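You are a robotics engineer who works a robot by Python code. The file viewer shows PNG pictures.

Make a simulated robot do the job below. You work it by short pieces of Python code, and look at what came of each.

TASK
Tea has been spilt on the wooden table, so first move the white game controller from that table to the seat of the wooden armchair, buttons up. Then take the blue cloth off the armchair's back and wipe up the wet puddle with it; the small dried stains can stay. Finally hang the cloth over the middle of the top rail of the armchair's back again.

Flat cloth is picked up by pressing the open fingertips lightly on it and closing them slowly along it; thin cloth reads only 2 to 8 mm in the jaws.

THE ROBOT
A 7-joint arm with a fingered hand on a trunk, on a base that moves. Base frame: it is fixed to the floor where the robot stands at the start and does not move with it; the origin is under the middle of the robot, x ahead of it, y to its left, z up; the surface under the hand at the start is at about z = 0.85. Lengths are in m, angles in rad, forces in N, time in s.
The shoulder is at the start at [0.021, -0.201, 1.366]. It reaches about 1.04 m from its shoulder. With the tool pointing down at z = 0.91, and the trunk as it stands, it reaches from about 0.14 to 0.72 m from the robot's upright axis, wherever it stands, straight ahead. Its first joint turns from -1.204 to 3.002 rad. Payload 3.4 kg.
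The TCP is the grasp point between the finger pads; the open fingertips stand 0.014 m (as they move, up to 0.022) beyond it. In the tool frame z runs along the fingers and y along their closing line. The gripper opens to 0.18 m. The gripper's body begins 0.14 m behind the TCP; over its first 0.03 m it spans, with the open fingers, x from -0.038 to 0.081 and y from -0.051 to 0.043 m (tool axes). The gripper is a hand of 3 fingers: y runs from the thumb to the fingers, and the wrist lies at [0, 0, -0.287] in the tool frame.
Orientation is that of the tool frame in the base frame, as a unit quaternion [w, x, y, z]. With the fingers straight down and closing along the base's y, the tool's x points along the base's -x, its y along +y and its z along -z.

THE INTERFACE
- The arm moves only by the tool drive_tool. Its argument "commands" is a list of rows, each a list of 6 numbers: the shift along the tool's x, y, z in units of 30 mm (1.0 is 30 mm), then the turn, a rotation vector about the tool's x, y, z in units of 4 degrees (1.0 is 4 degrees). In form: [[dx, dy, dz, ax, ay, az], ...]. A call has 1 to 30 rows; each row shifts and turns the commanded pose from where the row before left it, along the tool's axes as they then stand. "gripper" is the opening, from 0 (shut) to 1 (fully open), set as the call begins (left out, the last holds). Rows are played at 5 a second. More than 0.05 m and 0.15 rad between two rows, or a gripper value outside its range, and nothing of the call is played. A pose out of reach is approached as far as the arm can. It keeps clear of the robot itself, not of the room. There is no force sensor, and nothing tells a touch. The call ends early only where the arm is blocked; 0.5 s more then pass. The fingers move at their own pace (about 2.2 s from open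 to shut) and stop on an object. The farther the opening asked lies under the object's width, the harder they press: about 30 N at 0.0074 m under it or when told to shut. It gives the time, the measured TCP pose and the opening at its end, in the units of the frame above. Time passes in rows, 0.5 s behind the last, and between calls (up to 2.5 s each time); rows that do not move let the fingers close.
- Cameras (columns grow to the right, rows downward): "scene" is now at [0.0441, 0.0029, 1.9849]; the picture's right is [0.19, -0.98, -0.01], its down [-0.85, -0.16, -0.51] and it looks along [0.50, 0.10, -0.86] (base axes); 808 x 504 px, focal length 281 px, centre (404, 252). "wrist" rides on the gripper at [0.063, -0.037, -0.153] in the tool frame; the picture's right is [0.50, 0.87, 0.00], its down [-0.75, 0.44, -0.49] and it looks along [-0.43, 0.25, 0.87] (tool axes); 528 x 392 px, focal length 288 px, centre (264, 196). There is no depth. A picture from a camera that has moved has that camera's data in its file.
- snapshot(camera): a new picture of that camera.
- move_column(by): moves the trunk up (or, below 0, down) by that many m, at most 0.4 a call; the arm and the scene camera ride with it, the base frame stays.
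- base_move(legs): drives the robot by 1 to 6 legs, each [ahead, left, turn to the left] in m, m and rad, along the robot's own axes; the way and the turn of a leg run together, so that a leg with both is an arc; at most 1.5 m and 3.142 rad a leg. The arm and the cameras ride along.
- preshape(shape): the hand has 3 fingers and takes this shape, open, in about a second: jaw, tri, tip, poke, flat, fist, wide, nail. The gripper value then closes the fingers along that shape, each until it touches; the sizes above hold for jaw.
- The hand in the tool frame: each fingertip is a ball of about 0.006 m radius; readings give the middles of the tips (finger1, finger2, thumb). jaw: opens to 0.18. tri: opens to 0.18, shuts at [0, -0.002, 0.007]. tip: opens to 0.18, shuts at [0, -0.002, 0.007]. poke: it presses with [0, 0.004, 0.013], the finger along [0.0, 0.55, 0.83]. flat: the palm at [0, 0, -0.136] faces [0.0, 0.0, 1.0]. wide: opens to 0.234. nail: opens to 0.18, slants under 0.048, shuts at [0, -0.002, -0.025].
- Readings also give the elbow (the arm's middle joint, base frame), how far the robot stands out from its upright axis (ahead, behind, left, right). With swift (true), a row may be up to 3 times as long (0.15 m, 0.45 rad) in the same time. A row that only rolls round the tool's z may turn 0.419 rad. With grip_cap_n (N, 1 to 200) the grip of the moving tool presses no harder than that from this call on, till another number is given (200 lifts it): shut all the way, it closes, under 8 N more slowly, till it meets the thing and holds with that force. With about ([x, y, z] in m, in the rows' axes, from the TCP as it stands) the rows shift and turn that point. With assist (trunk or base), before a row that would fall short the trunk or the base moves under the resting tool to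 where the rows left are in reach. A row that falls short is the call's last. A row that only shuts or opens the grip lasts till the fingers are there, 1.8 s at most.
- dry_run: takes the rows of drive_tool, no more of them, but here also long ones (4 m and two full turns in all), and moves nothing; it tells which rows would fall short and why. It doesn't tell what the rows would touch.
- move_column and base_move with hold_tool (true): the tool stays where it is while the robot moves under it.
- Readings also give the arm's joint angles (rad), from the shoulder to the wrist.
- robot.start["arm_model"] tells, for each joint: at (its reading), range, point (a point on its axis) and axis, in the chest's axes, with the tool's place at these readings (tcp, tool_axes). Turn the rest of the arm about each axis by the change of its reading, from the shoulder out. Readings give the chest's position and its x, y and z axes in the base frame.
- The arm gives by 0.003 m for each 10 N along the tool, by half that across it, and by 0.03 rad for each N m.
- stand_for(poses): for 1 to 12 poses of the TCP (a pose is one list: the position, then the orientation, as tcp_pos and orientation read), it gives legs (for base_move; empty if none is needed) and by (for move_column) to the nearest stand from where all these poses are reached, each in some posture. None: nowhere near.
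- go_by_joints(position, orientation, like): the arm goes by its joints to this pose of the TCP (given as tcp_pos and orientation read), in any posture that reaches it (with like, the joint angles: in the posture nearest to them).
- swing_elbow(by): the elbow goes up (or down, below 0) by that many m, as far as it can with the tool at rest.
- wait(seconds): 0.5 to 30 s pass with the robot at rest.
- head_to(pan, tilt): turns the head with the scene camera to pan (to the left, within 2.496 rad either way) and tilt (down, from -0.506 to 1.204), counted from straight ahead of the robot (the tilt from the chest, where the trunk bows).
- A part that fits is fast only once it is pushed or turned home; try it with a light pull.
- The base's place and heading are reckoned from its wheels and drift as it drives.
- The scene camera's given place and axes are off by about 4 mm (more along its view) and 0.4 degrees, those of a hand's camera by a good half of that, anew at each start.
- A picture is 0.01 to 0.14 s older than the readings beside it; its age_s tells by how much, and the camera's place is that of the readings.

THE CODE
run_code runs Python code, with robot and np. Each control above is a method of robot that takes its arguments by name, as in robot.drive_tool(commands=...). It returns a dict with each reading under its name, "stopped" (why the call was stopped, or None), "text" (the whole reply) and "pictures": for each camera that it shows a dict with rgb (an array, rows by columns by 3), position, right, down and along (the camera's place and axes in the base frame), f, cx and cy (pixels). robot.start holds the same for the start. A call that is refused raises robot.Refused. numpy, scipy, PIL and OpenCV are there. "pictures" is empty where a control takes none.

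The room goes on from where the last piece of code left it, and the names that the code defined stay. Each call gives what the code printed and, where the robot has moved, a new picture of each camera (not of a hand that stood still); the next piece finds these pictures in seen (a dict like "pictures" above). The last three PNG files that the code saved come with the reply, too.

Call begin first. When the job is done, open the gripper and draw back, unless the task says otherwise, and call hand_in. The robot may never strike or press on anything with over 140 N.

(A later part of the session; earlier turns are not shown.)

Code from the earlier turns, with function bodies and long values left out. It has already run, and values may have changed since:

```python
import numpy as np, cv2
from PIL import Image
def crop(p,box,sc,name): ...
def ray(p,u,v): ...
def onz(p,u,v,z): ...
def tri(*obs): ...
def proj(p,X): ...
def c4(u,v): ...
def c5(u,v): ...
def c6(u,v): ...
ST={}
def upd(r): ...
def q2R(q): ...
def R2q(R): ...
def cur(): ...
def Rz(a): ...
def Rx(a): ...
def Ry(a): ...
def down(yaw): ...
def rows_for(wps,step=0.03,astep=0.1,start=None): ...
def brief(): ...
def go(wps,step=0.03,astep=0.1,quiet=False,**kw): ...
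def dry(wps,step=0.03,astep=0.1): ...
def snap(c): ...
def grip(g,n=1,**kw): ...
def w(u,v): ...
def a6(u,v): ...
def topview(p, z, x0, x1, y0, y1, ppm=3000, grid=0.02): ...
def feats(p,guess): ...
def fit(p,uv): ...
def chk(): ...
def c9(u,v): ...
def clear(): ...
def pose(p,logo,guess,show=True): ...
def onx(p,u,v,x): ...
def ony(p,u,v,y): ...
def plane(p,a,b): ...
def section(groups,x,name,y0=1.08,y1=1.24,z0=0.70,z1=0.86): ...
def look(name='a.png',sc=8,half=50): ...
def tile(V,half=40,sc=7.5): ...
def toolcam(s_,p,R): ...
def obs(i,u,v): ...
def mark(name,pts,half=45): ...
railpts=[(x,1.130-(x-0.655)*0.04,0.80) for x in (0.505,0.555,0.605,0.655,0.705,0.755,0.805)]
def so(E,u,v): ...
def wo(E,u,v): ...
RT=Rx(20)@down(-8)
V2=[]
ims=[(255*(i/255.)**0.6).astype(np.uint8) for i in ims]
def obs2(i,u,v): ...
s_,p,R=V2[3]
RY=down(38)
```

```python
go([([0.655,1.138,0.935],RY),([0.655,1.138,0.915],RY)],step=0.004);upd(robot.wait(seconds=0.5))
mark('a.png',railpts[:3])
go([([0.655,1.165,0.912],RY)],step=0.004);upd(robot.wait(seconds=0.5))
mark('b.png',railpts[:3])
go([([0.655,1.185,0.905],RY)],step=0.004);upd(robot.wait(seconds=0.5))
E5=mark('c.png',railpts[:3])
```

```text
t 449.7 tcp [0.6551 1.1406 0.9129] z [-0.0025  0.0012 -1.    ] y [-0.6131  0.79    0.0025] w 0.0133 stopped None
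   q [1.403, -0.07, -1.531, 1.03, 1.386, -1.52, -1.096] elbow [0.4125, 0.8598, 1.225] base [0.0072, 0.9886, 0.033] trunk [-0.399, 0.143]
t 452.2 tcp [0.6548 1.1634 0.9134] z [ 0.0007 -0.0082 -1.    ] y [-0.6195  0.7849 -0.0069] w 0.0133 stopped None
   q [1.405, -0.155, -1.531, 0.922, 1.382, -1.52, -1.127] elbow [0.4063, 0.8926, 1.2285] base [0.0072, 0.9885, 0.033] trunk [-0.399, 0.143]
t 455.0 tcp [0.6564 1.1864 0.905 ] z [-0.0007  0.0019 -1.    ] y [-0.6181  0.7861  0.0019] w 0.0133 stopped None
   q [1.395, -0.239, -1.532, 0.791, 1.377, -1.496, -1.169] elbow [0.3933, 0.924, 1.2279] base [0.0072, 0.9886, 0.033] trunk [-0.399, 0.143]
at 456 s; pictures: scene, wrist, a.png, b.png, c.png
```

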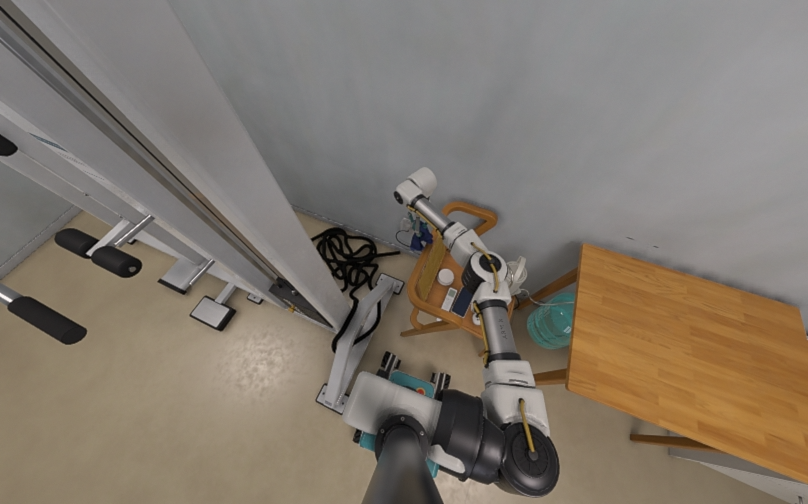

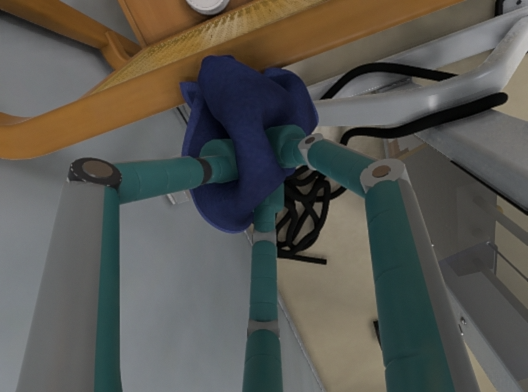

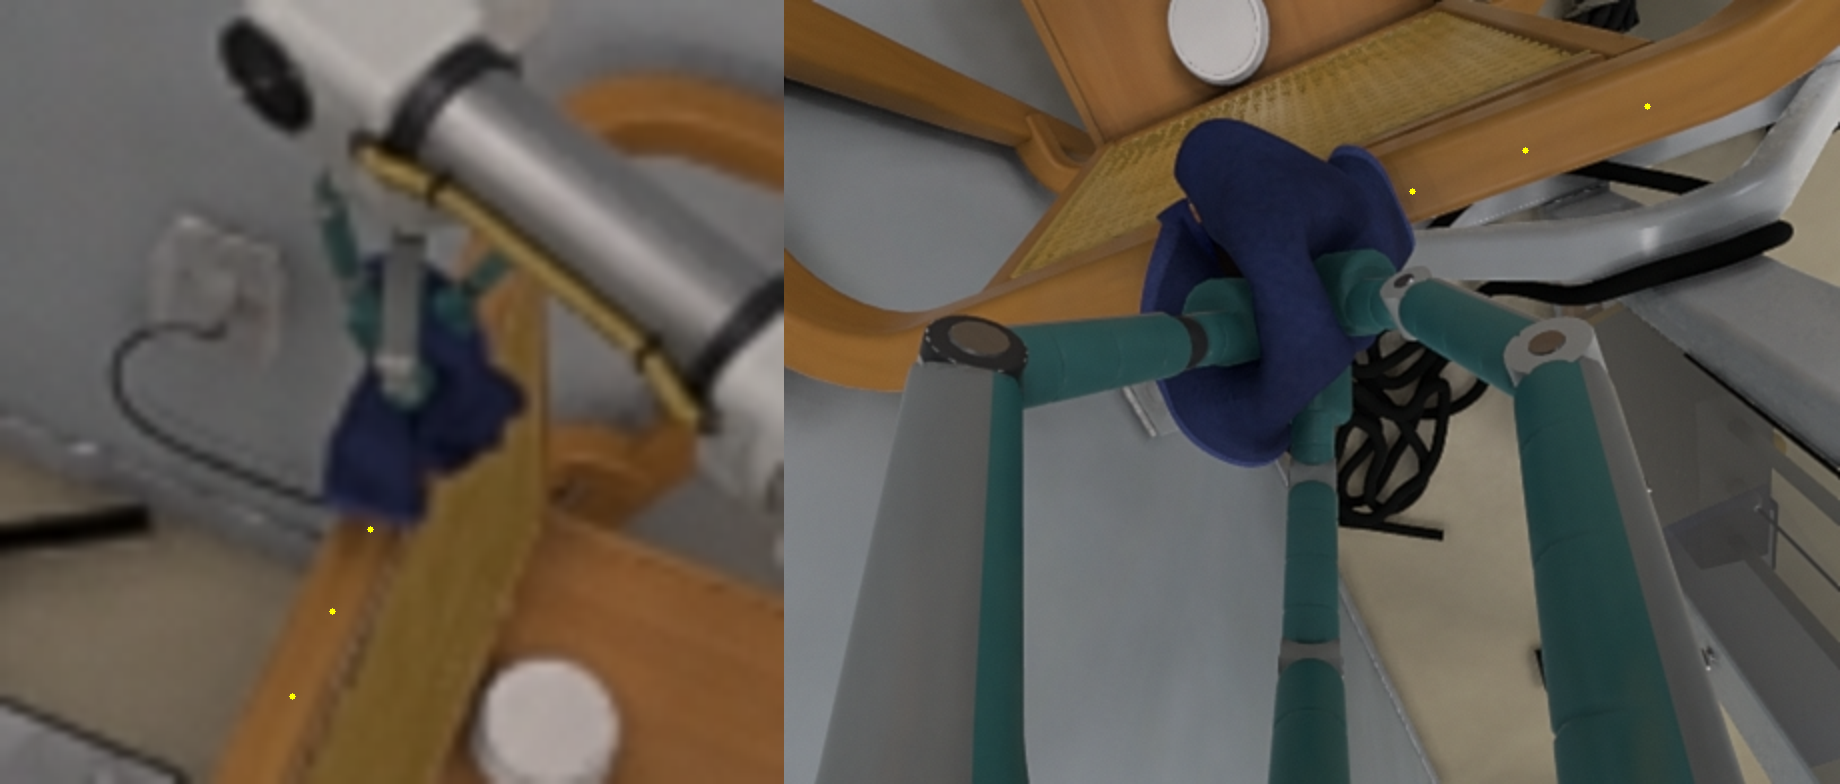

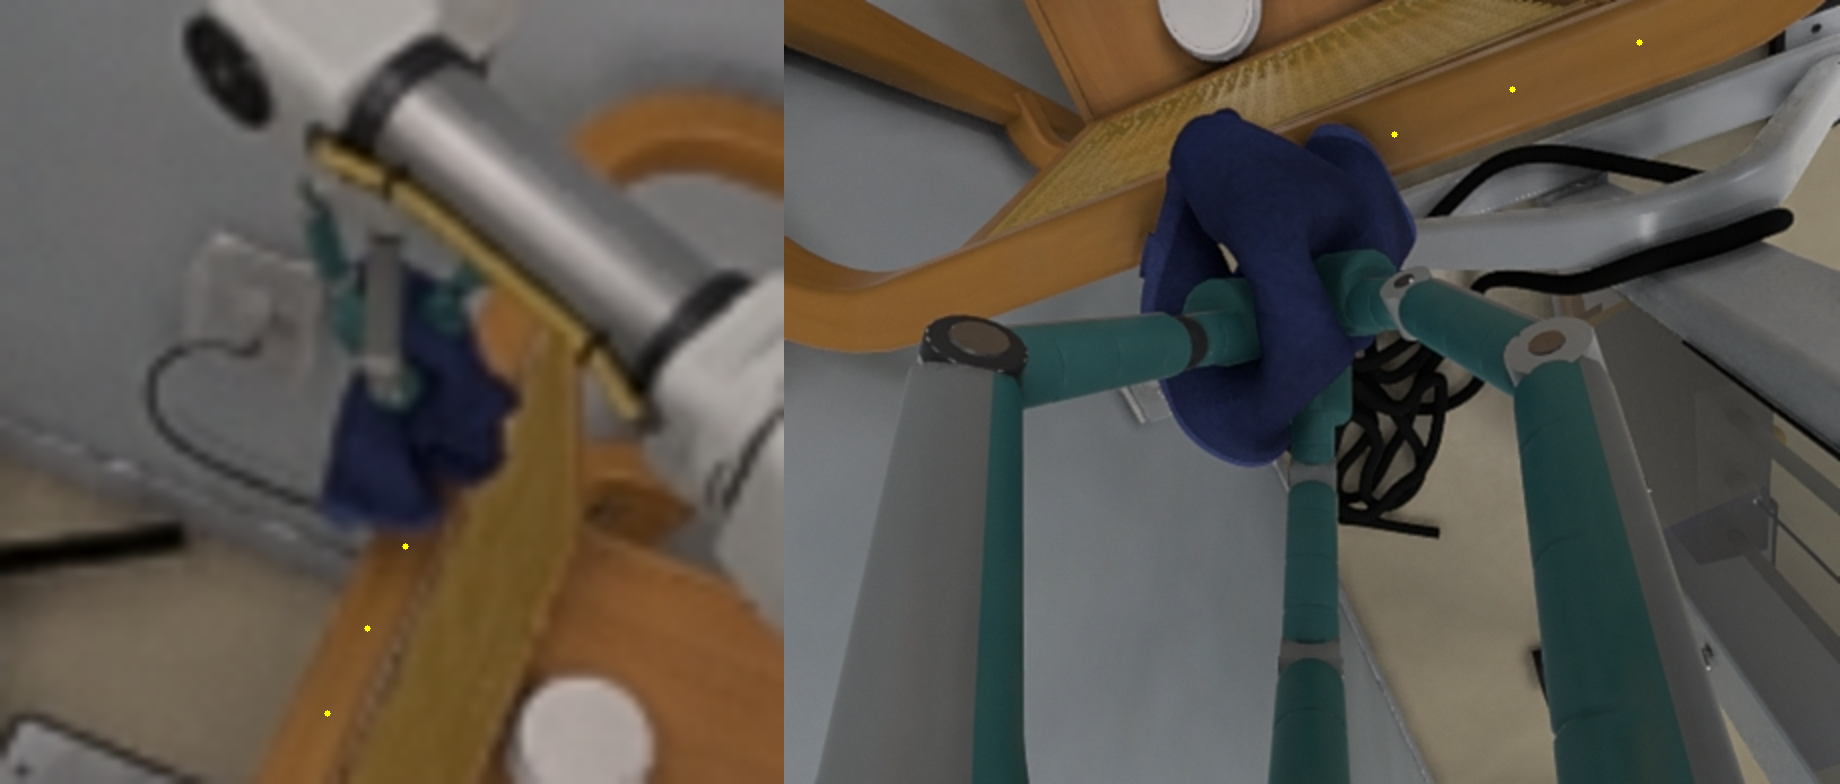

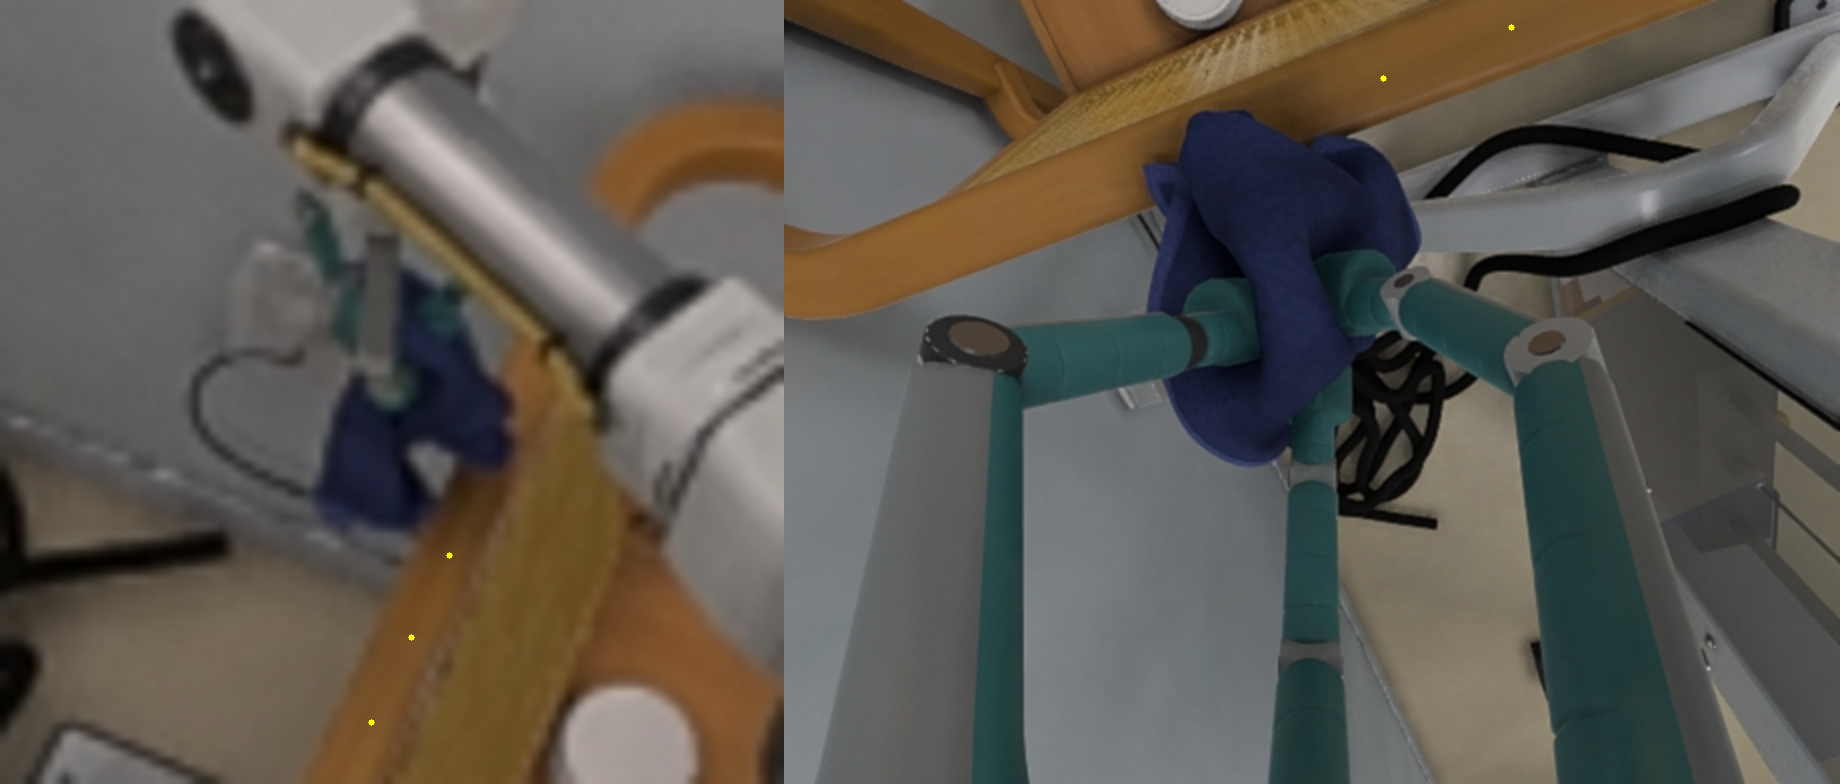

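```python
go([([0.655,1.191,0.906],RY)],step=0.002);upd(robot.wait(seconds=0.5))
mark('a.png',railpts[:3])
go([([0.655,1.155,0.905],RY)],step=0.004);upd(robot.wait(seconds=0.5))
mark('b.png',railpts[:3])
go([([0.655,1.125,0.90],RY)],step=0.004);upd(robot.wait(seconds=0.5))
E5=mark('c.png',railpts[:3])
```

```text
t 456.7 tcp [0.6543 1.1913 0.9059] z [ 0.0012  0.0025 -1.    ] y [-0.6116  0.7912  0.0012] w 0.0133 stopped None
   q [1.395, -0.255, -1.531, 0.771, 1.377, -1.496, -1.164] elbow [0.3913, 0.9308, 1.2258] base [0.0072, 0.9886, 0.033] trunk [-0.399, 0.143]
t 459.8 tcp [0.6552 1.1545 0.9043] z [ 0.0006  0.0044 -1.    ] y [-0.6166  0.7873  0.0031] w 0.0133 stopped None
   q [1.395, -0.113, -1.541, 0.972, 1.382, -1.503, -1.112] elbow [0.4081, 0.8771, 1.2228] base [0.0072, 0.9885, 0.033] trunk [-0.399, 0.143]
t 462.5 tcp [0.6567 1.1242 0.9004] z [ 0.0006 -0.0019 -1.    ] y [-0.6131  0.79   -0.0019] w 0.0133 stopped None
   q [1.384, -0.033, -1.538, 1.07, 1.368, -1.51, -1.093] elbow [0.4145, 0.8446, 1.2188] base [0.0072, 0.9885, 0.033] trunk [-0.399, 0.143]
at 463 s; pictures: scene, wrist, a.png, b.png, c.png
```

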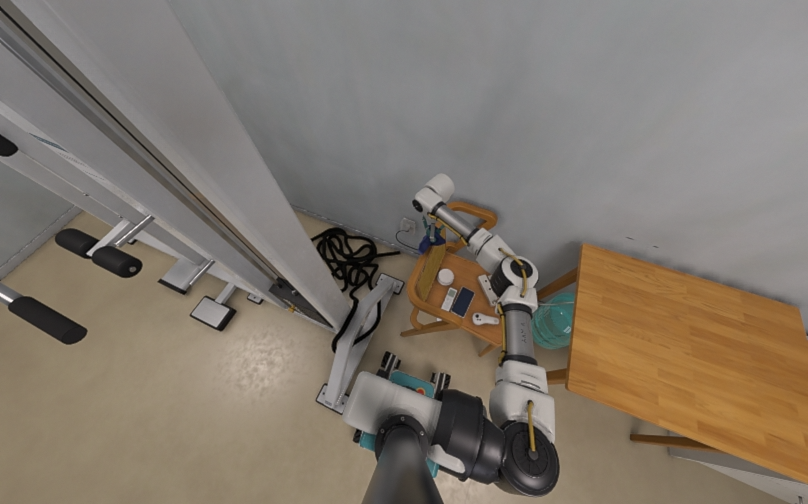

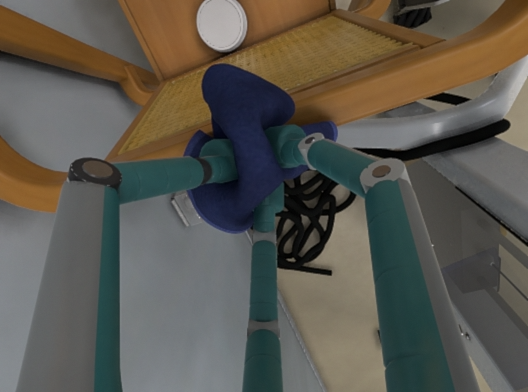

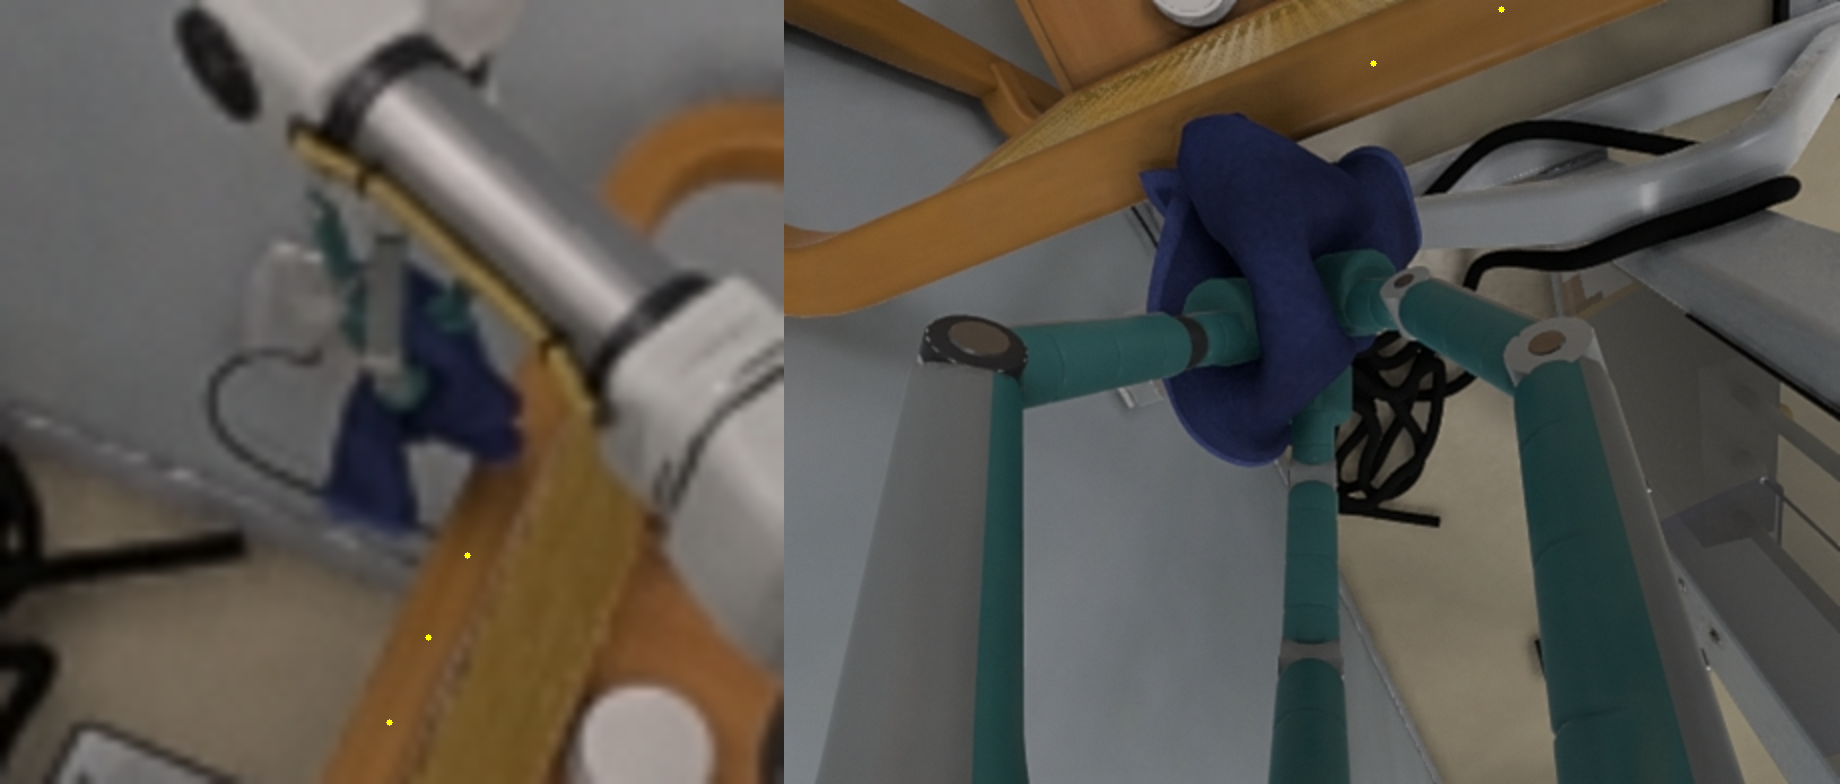

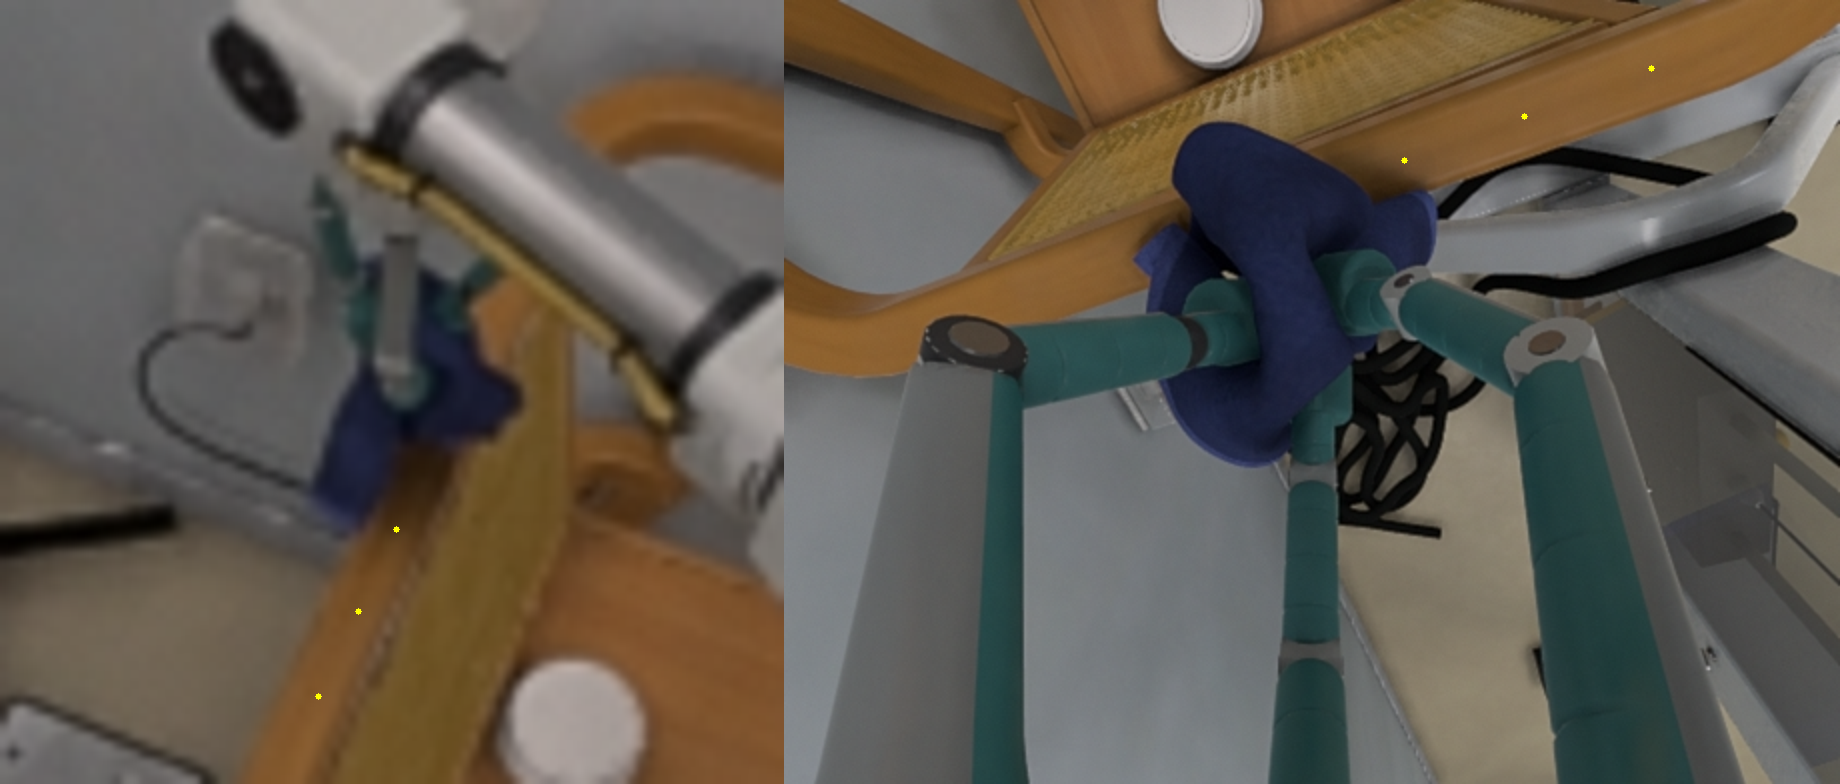

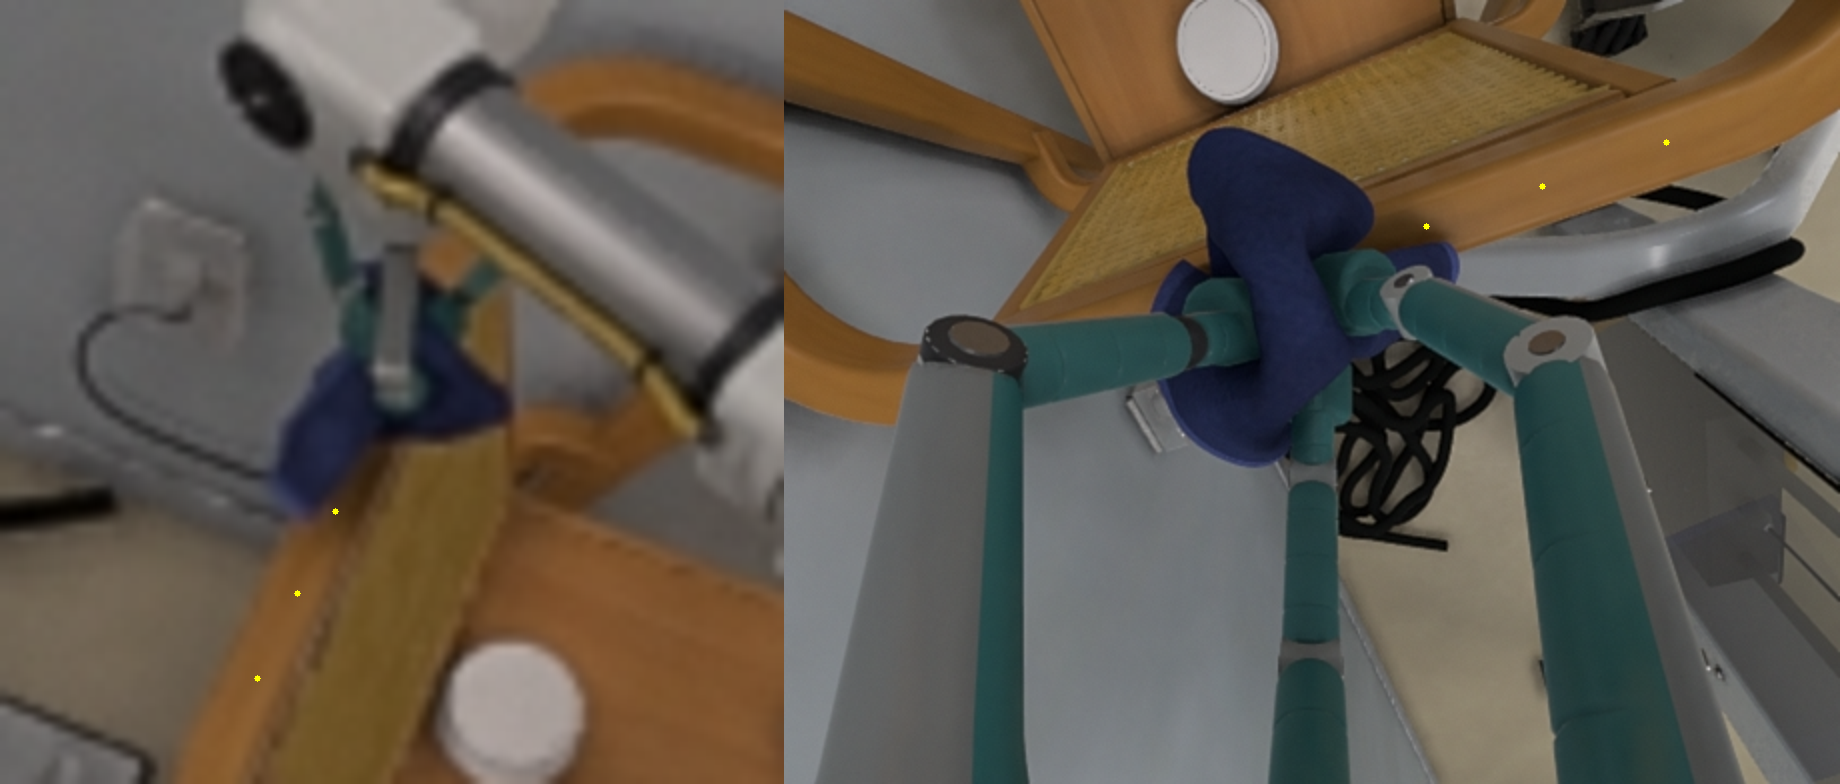

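```python
go([([0.655,1.10,0.90],RY)],step=0.004);upd(robot.wait(seconds=0.5))
mark('a.png',railpts[:3])
go([([0.655,1.08,0.895],RY)],step=0.004);upd(robot.wait(seconds=0.5))
E5=mark('b.png',railpts[:3])
```

```text
t 464.9 tcp [0.6545 1.0992 0.9018] z [ 0.0025 -0.0012 -1.    ] y [-0.6215  0.7834 -0.0025] w 0.0133 stopped None
   q [1.379, 0.04, -1.531, 1.161, 1.361, -1.518, -1.086] elbow [0.4169, 0.8185, 1.2165] base [0.0072, 0.9885, 0.033] trunk [-0.399, 0.143]
t 467.0 tcp [0.655  1.0816 0.8941] z [ 0.  0. -1.] y [-0.6131  0.79    0.    ] w 0.0133 stopped None
   q [1.367, 0.089, -1.529, 1.203, 1.353, -1.515, -1.08] elbow [0.4175, 0.8009, 1.2138] base [0.0072, 0.9885, 0.033] trunk [-0.399, 0.143]
at 468 s; pictures: scene, wrist, a.png, b.png
```

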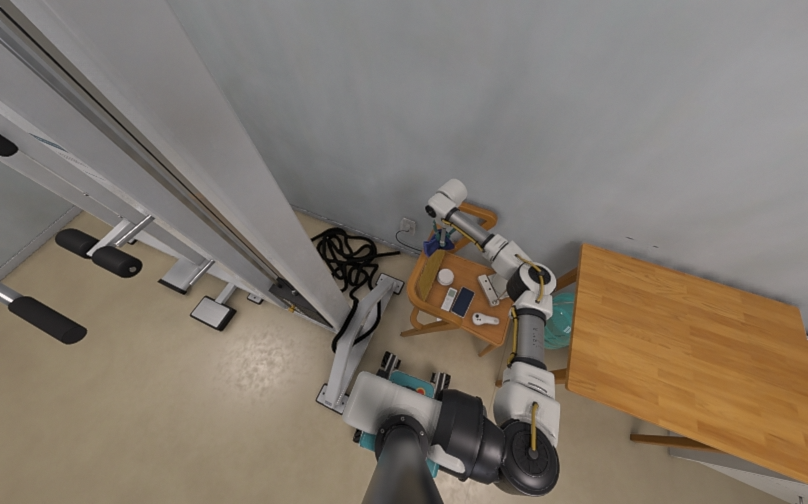

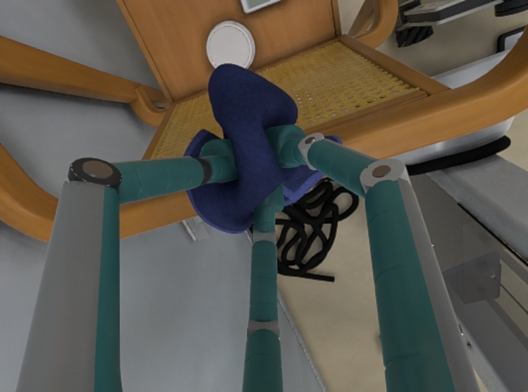

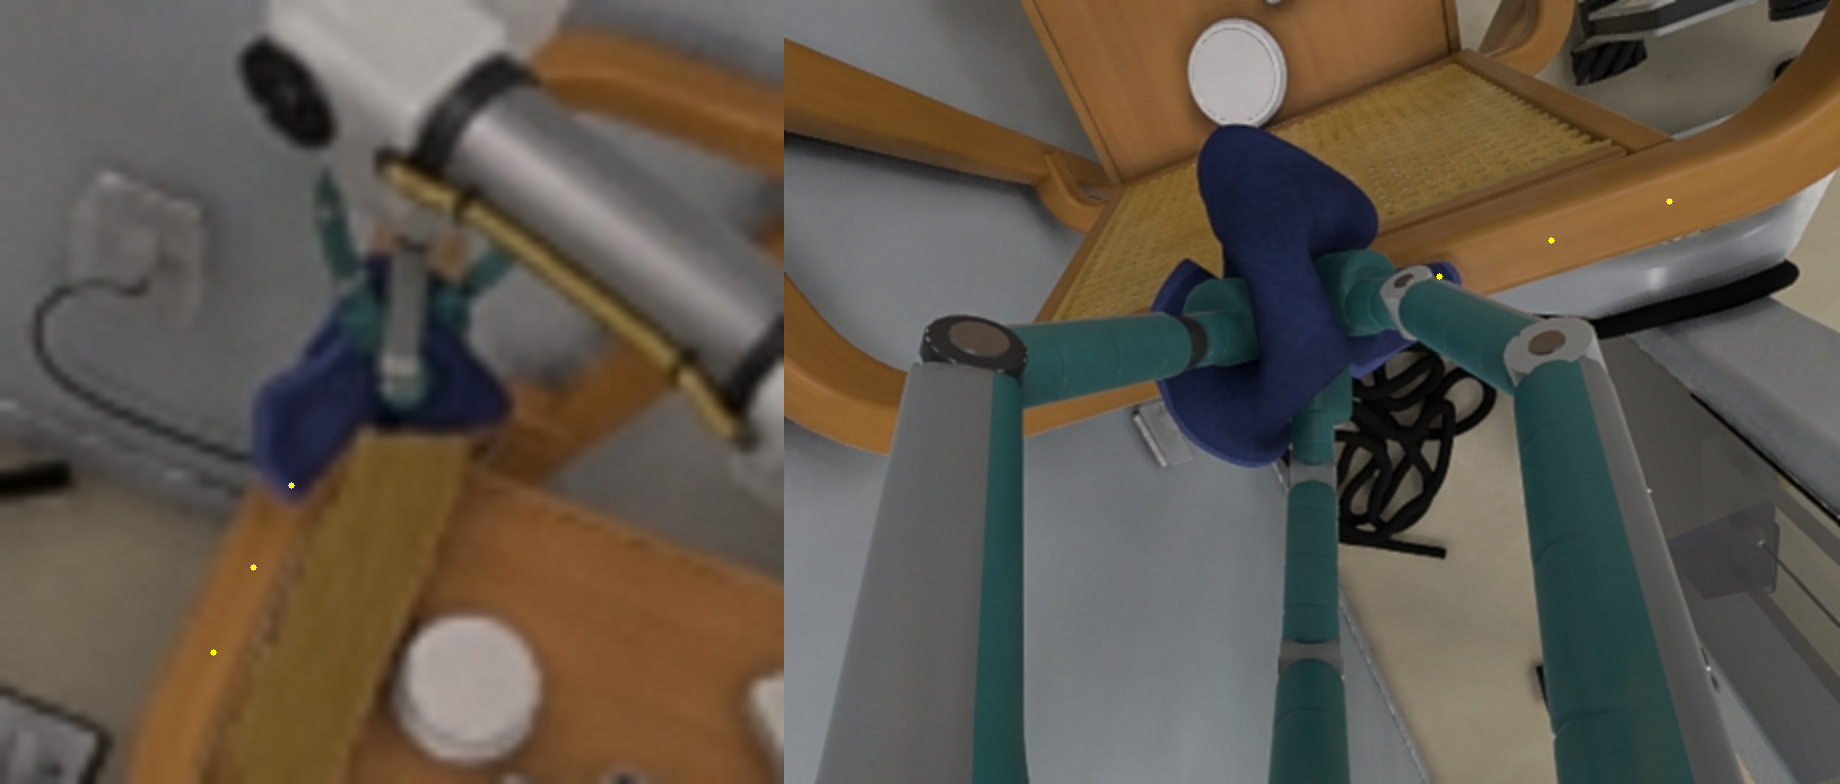

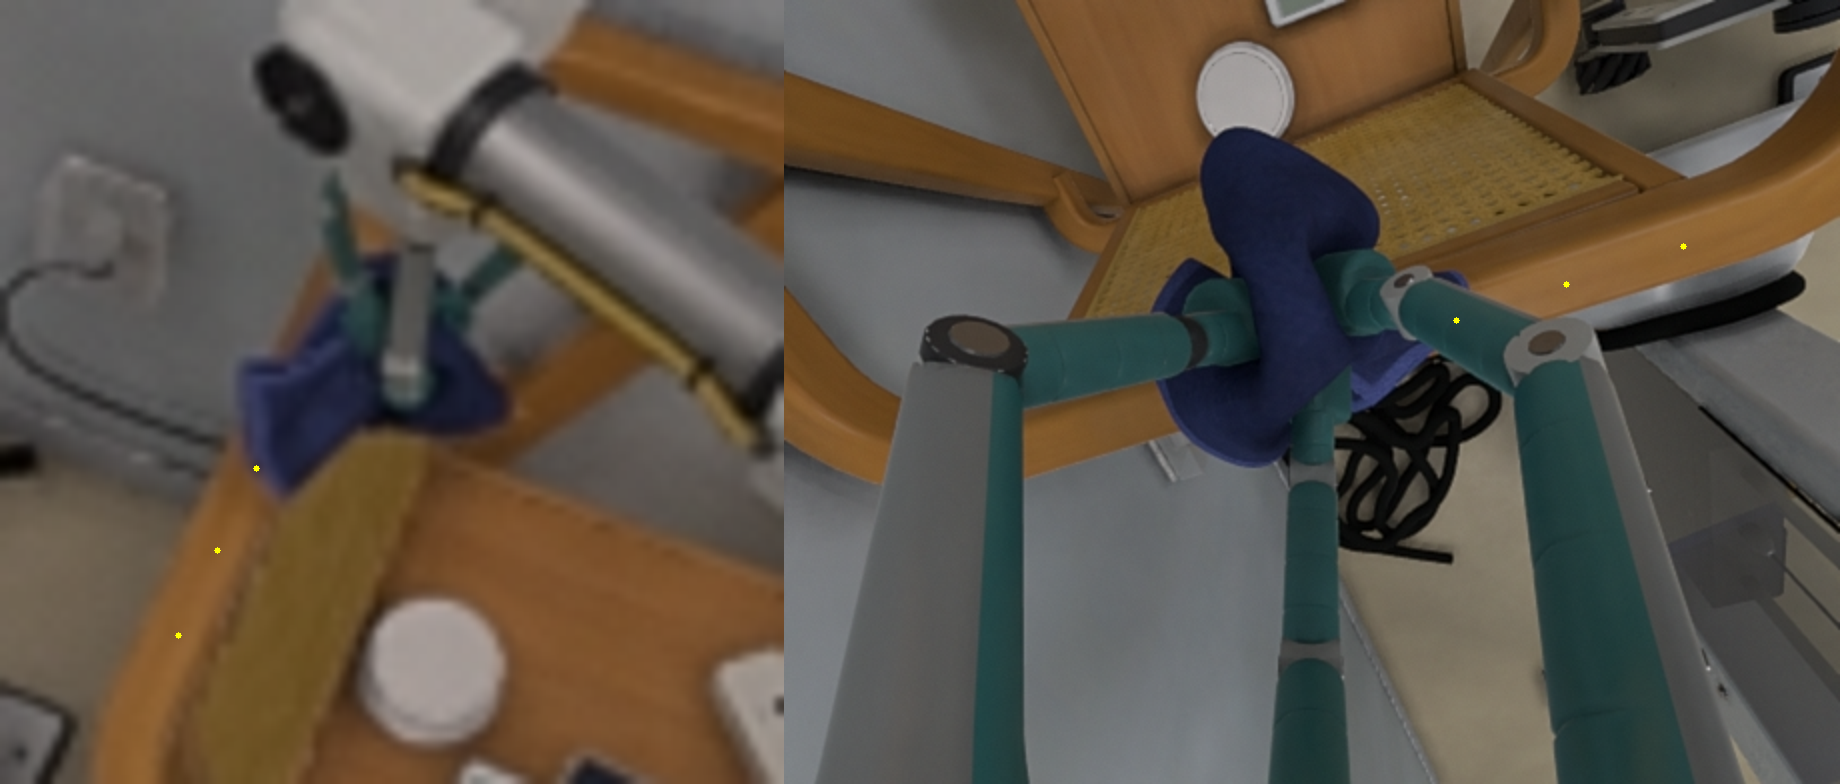

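```python
go([([0.65,1.07,0.96],RY),([0.58,1.0,1.08],down(20))],step=0.012,astep=0.05);print(ST['fingertips'])
upd(robot.base_move(legs=[[-0.07,0,-0.033]]));brief()
upd(robot.base_move(legs=[[0,-0.50,0]]));brief()
upd(robot.head_to(pan=-0.25,tilt=1.1))
upd(robot.wait(seconds=4));brief()
look('a.png',half=70);
```

```text
t 472.0 tcp [0.582  0.9992 1.0795] z [-0.0023  0.0016 -1.    ] y [-0.3522  0.9359  0.0023] w 0.0132 stopped None
   q [1.599, 0.401, -1.391, 1.73, 1.613, -1.751, -0.562] elbow [0.4115, 0.6786, 1.3037] base [0.0071, 0.9885, 0.033] trunk [-0.399, 0.143]
[[0.0127, -0.0048, 0.0075], [0.0001, 0.0022, 0.0073], [0.0003, -0.0136, 0.0028]]
t 474.1 tcp [0.5121 0.9783 1.0788] z [ 0.0003 -0.002  -1.    ] y [-0.3122  0.95   -0.002 ] w 0.0132 stopped None
   q [1.599, 0.4, -1.393, 1.731, 1.611, -1.754, -0.552] elbow [0.3328, 0.6654, 1.3026] base [-0.0597, 0.9835, -0.006] trunk [-0.4, 0.142]
t 477.4 tcp [0.5093 0.503  1.0801] z [-0.0021 -0.0125 -0.9999] y [-0.31    0.9507 -0.0112] w 0.0132 stopped None
   q [1.6, 0.394, -1.393, 1.73, 1.609, -1.754, -0.55] elbow [0.3323, 0.1806, 1.306] base [-0.0597, 0.5046, -0.0] trunk [-0.4, 0.142]
t 483.1 tcp [0.5101 0.4935 1.0814] z [-0.0017 -0.0023 -1.    ] y [-0.3081  0.9513 -0.0017] w 0.0132 stopped None
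   q [1.6, 0.394, -1.393, 1.73, 1.611, -1.754, -0.55] elbow [0.3261, 0.1808, 1.3035] base [-0.0616, 0.503, -0.0] trunk [-0.4, 0.142]
at 483 s; pictures: scene, wrist, a.png
```

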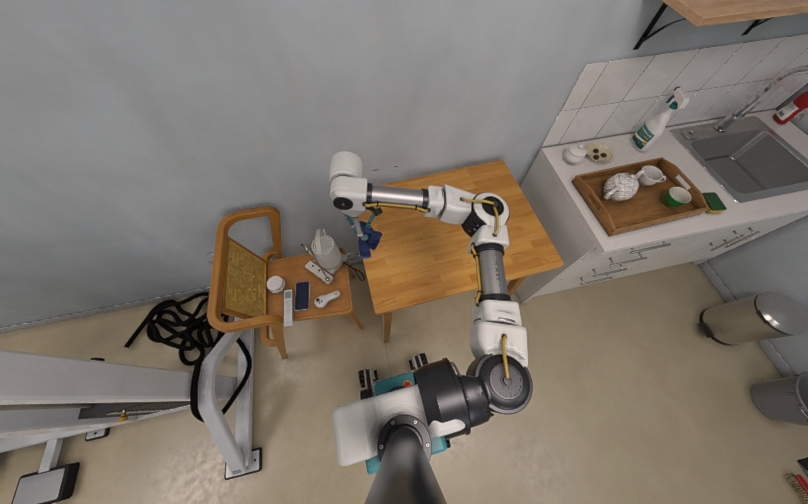

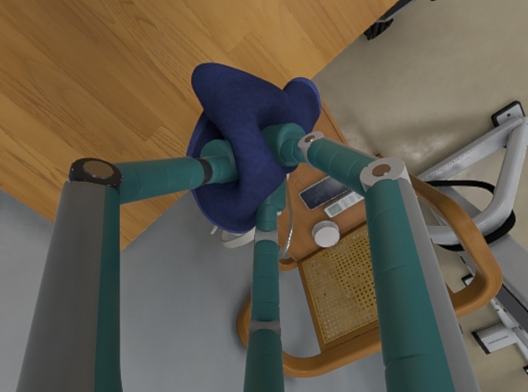

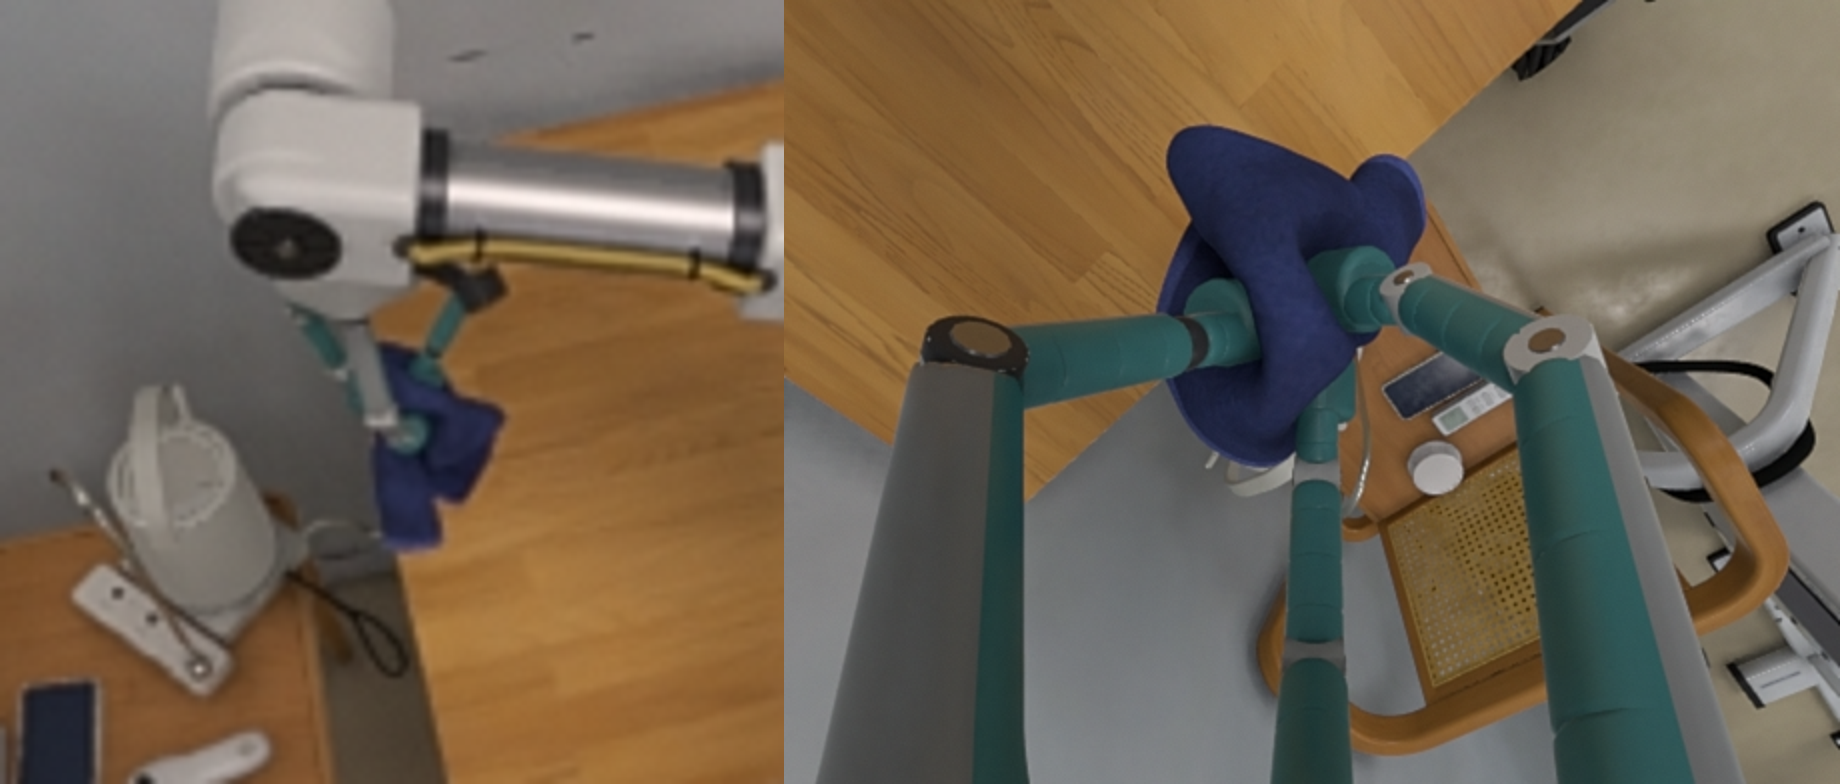

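```python
go([([0.50,0.36,1.02],down(10))],step=0.015)
go([([0.50,0.32,0.96],down(10)),([0.50,0.25,0.905],down(10)),([0.50,0.20,0.89],down(10)),([0.50,0.15,0.888],down(10))],step=0.009)
look('a.png')
grip(0.3,n=3);grip(0.6,n=3)
go([([0.50,0.15,0.96],down(10))],step=0.01)
go([([0.47,0.17,1.0],down(-30))],step=0.02,gripper=1.0)
s_,wr=look('b.png',half=60)
Image.fromarray(np.hstack([topview(p,0.86,0.35,0.68,0.0,0.42,2000,0.05) for p in (s_,wr)])).save('c.png')
```

```text
t 486.3 tcp [0.5009 0.3588 1.0193] z [-0.0022  0.0018 -1.    ] y [-0.1734  0.9849  0.0022] w 0.0131 stopped None
   q [1.503, 0.707, -1.421, 1.906, 1.539, -1.684, -0.559] elbow [0.2736, 0.0736, 1.2696] base [-0.0616, 0.5029, -0.0] trunk [-0.4, 0.142]
t 493.1 tcp [0.5015 0.1503 0.8891] z [ 0.004   0.0004 -1.    ] y [-0.1773  0.9842 -0.0004] w 0.013 stopped None
   q [1.306, 1.038, -1.503, 1.796, 1.384, -1.433, -0.984] elbow [0.1738, -0.0182, 1.2318] base [-0.0617, 0.5029, -0.0] trunk [-0.4, 0.142]
t 495.4 tcp [0.5017 0.1502 0.8889] z [ 0.0062 -0.0015 -1.    ] y [-0.1753  0.9845 -0.0025] w 0.0237 stopped None
   q [1.306, 1.038, -1.503, 1.798, 1.382, -1.433, -0.983] elbow [0.1738, -0.0182, 1.2318] base [-0.0616, 0.5029, -0.0] trunk [-0.4, 0.142]
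   tips [[0.0138, 0.0077, 0.0057], [-0.0136, 0.0075, 0.0061], [-0.0004, -0.0154, 0.007]]
t 496.7 tcp [0.5018 0.1504 0.8888] z [ 0.0062 -0.0015 -1.    ] y [-0.1773  0.9842 -0.0025] w 0.1093 stopped None
   q [1.306, 1.038, -1.503, 1.798, 1.382, -1.431, -0.983] elbow [0.1756, -0.012, 1.2342] base [-0.0616, 0.5029, -0.0] trunk [-0.4, 0.142]
   tips [[0.0524, 0.0304, 0.0075], [-0.0529, 0.0305, 0.0069], [0.0001, -0.0596, 0.0079]]
t 498.8 tcp [0.5002 0.1515 0.958 ] z [-0.002  -0.0002 -1.    ] y [-0.1734  0.9849  0.0002] w 0.1091 stopped None
   q [1.391, 1.059, -1.436, 1.841, 1.463, -1.567, -0.974] elbow [0.1752, -0.0184, 1.2573] base [-0.0617, 0.5029, -0.0] trunk [-0.4, 0.142]
t 500.7 tcp [0.4699 0.1682 1.0019] z [ 0.  0. -1.] y [0.5019 0.8649 0.    ] w 0.179 stopped None
   q [1.443, 1.105, -1.396, 1.976, 1.524, -1.641, -0.185] elbow [0.1628, -0.0264, 1.2696] base [-0.0617, 0.5029, -0.0] trunk [-0.4, 0.142]
at 501 s; pictures: scene, wrist, a.png, b.png, c.png
```

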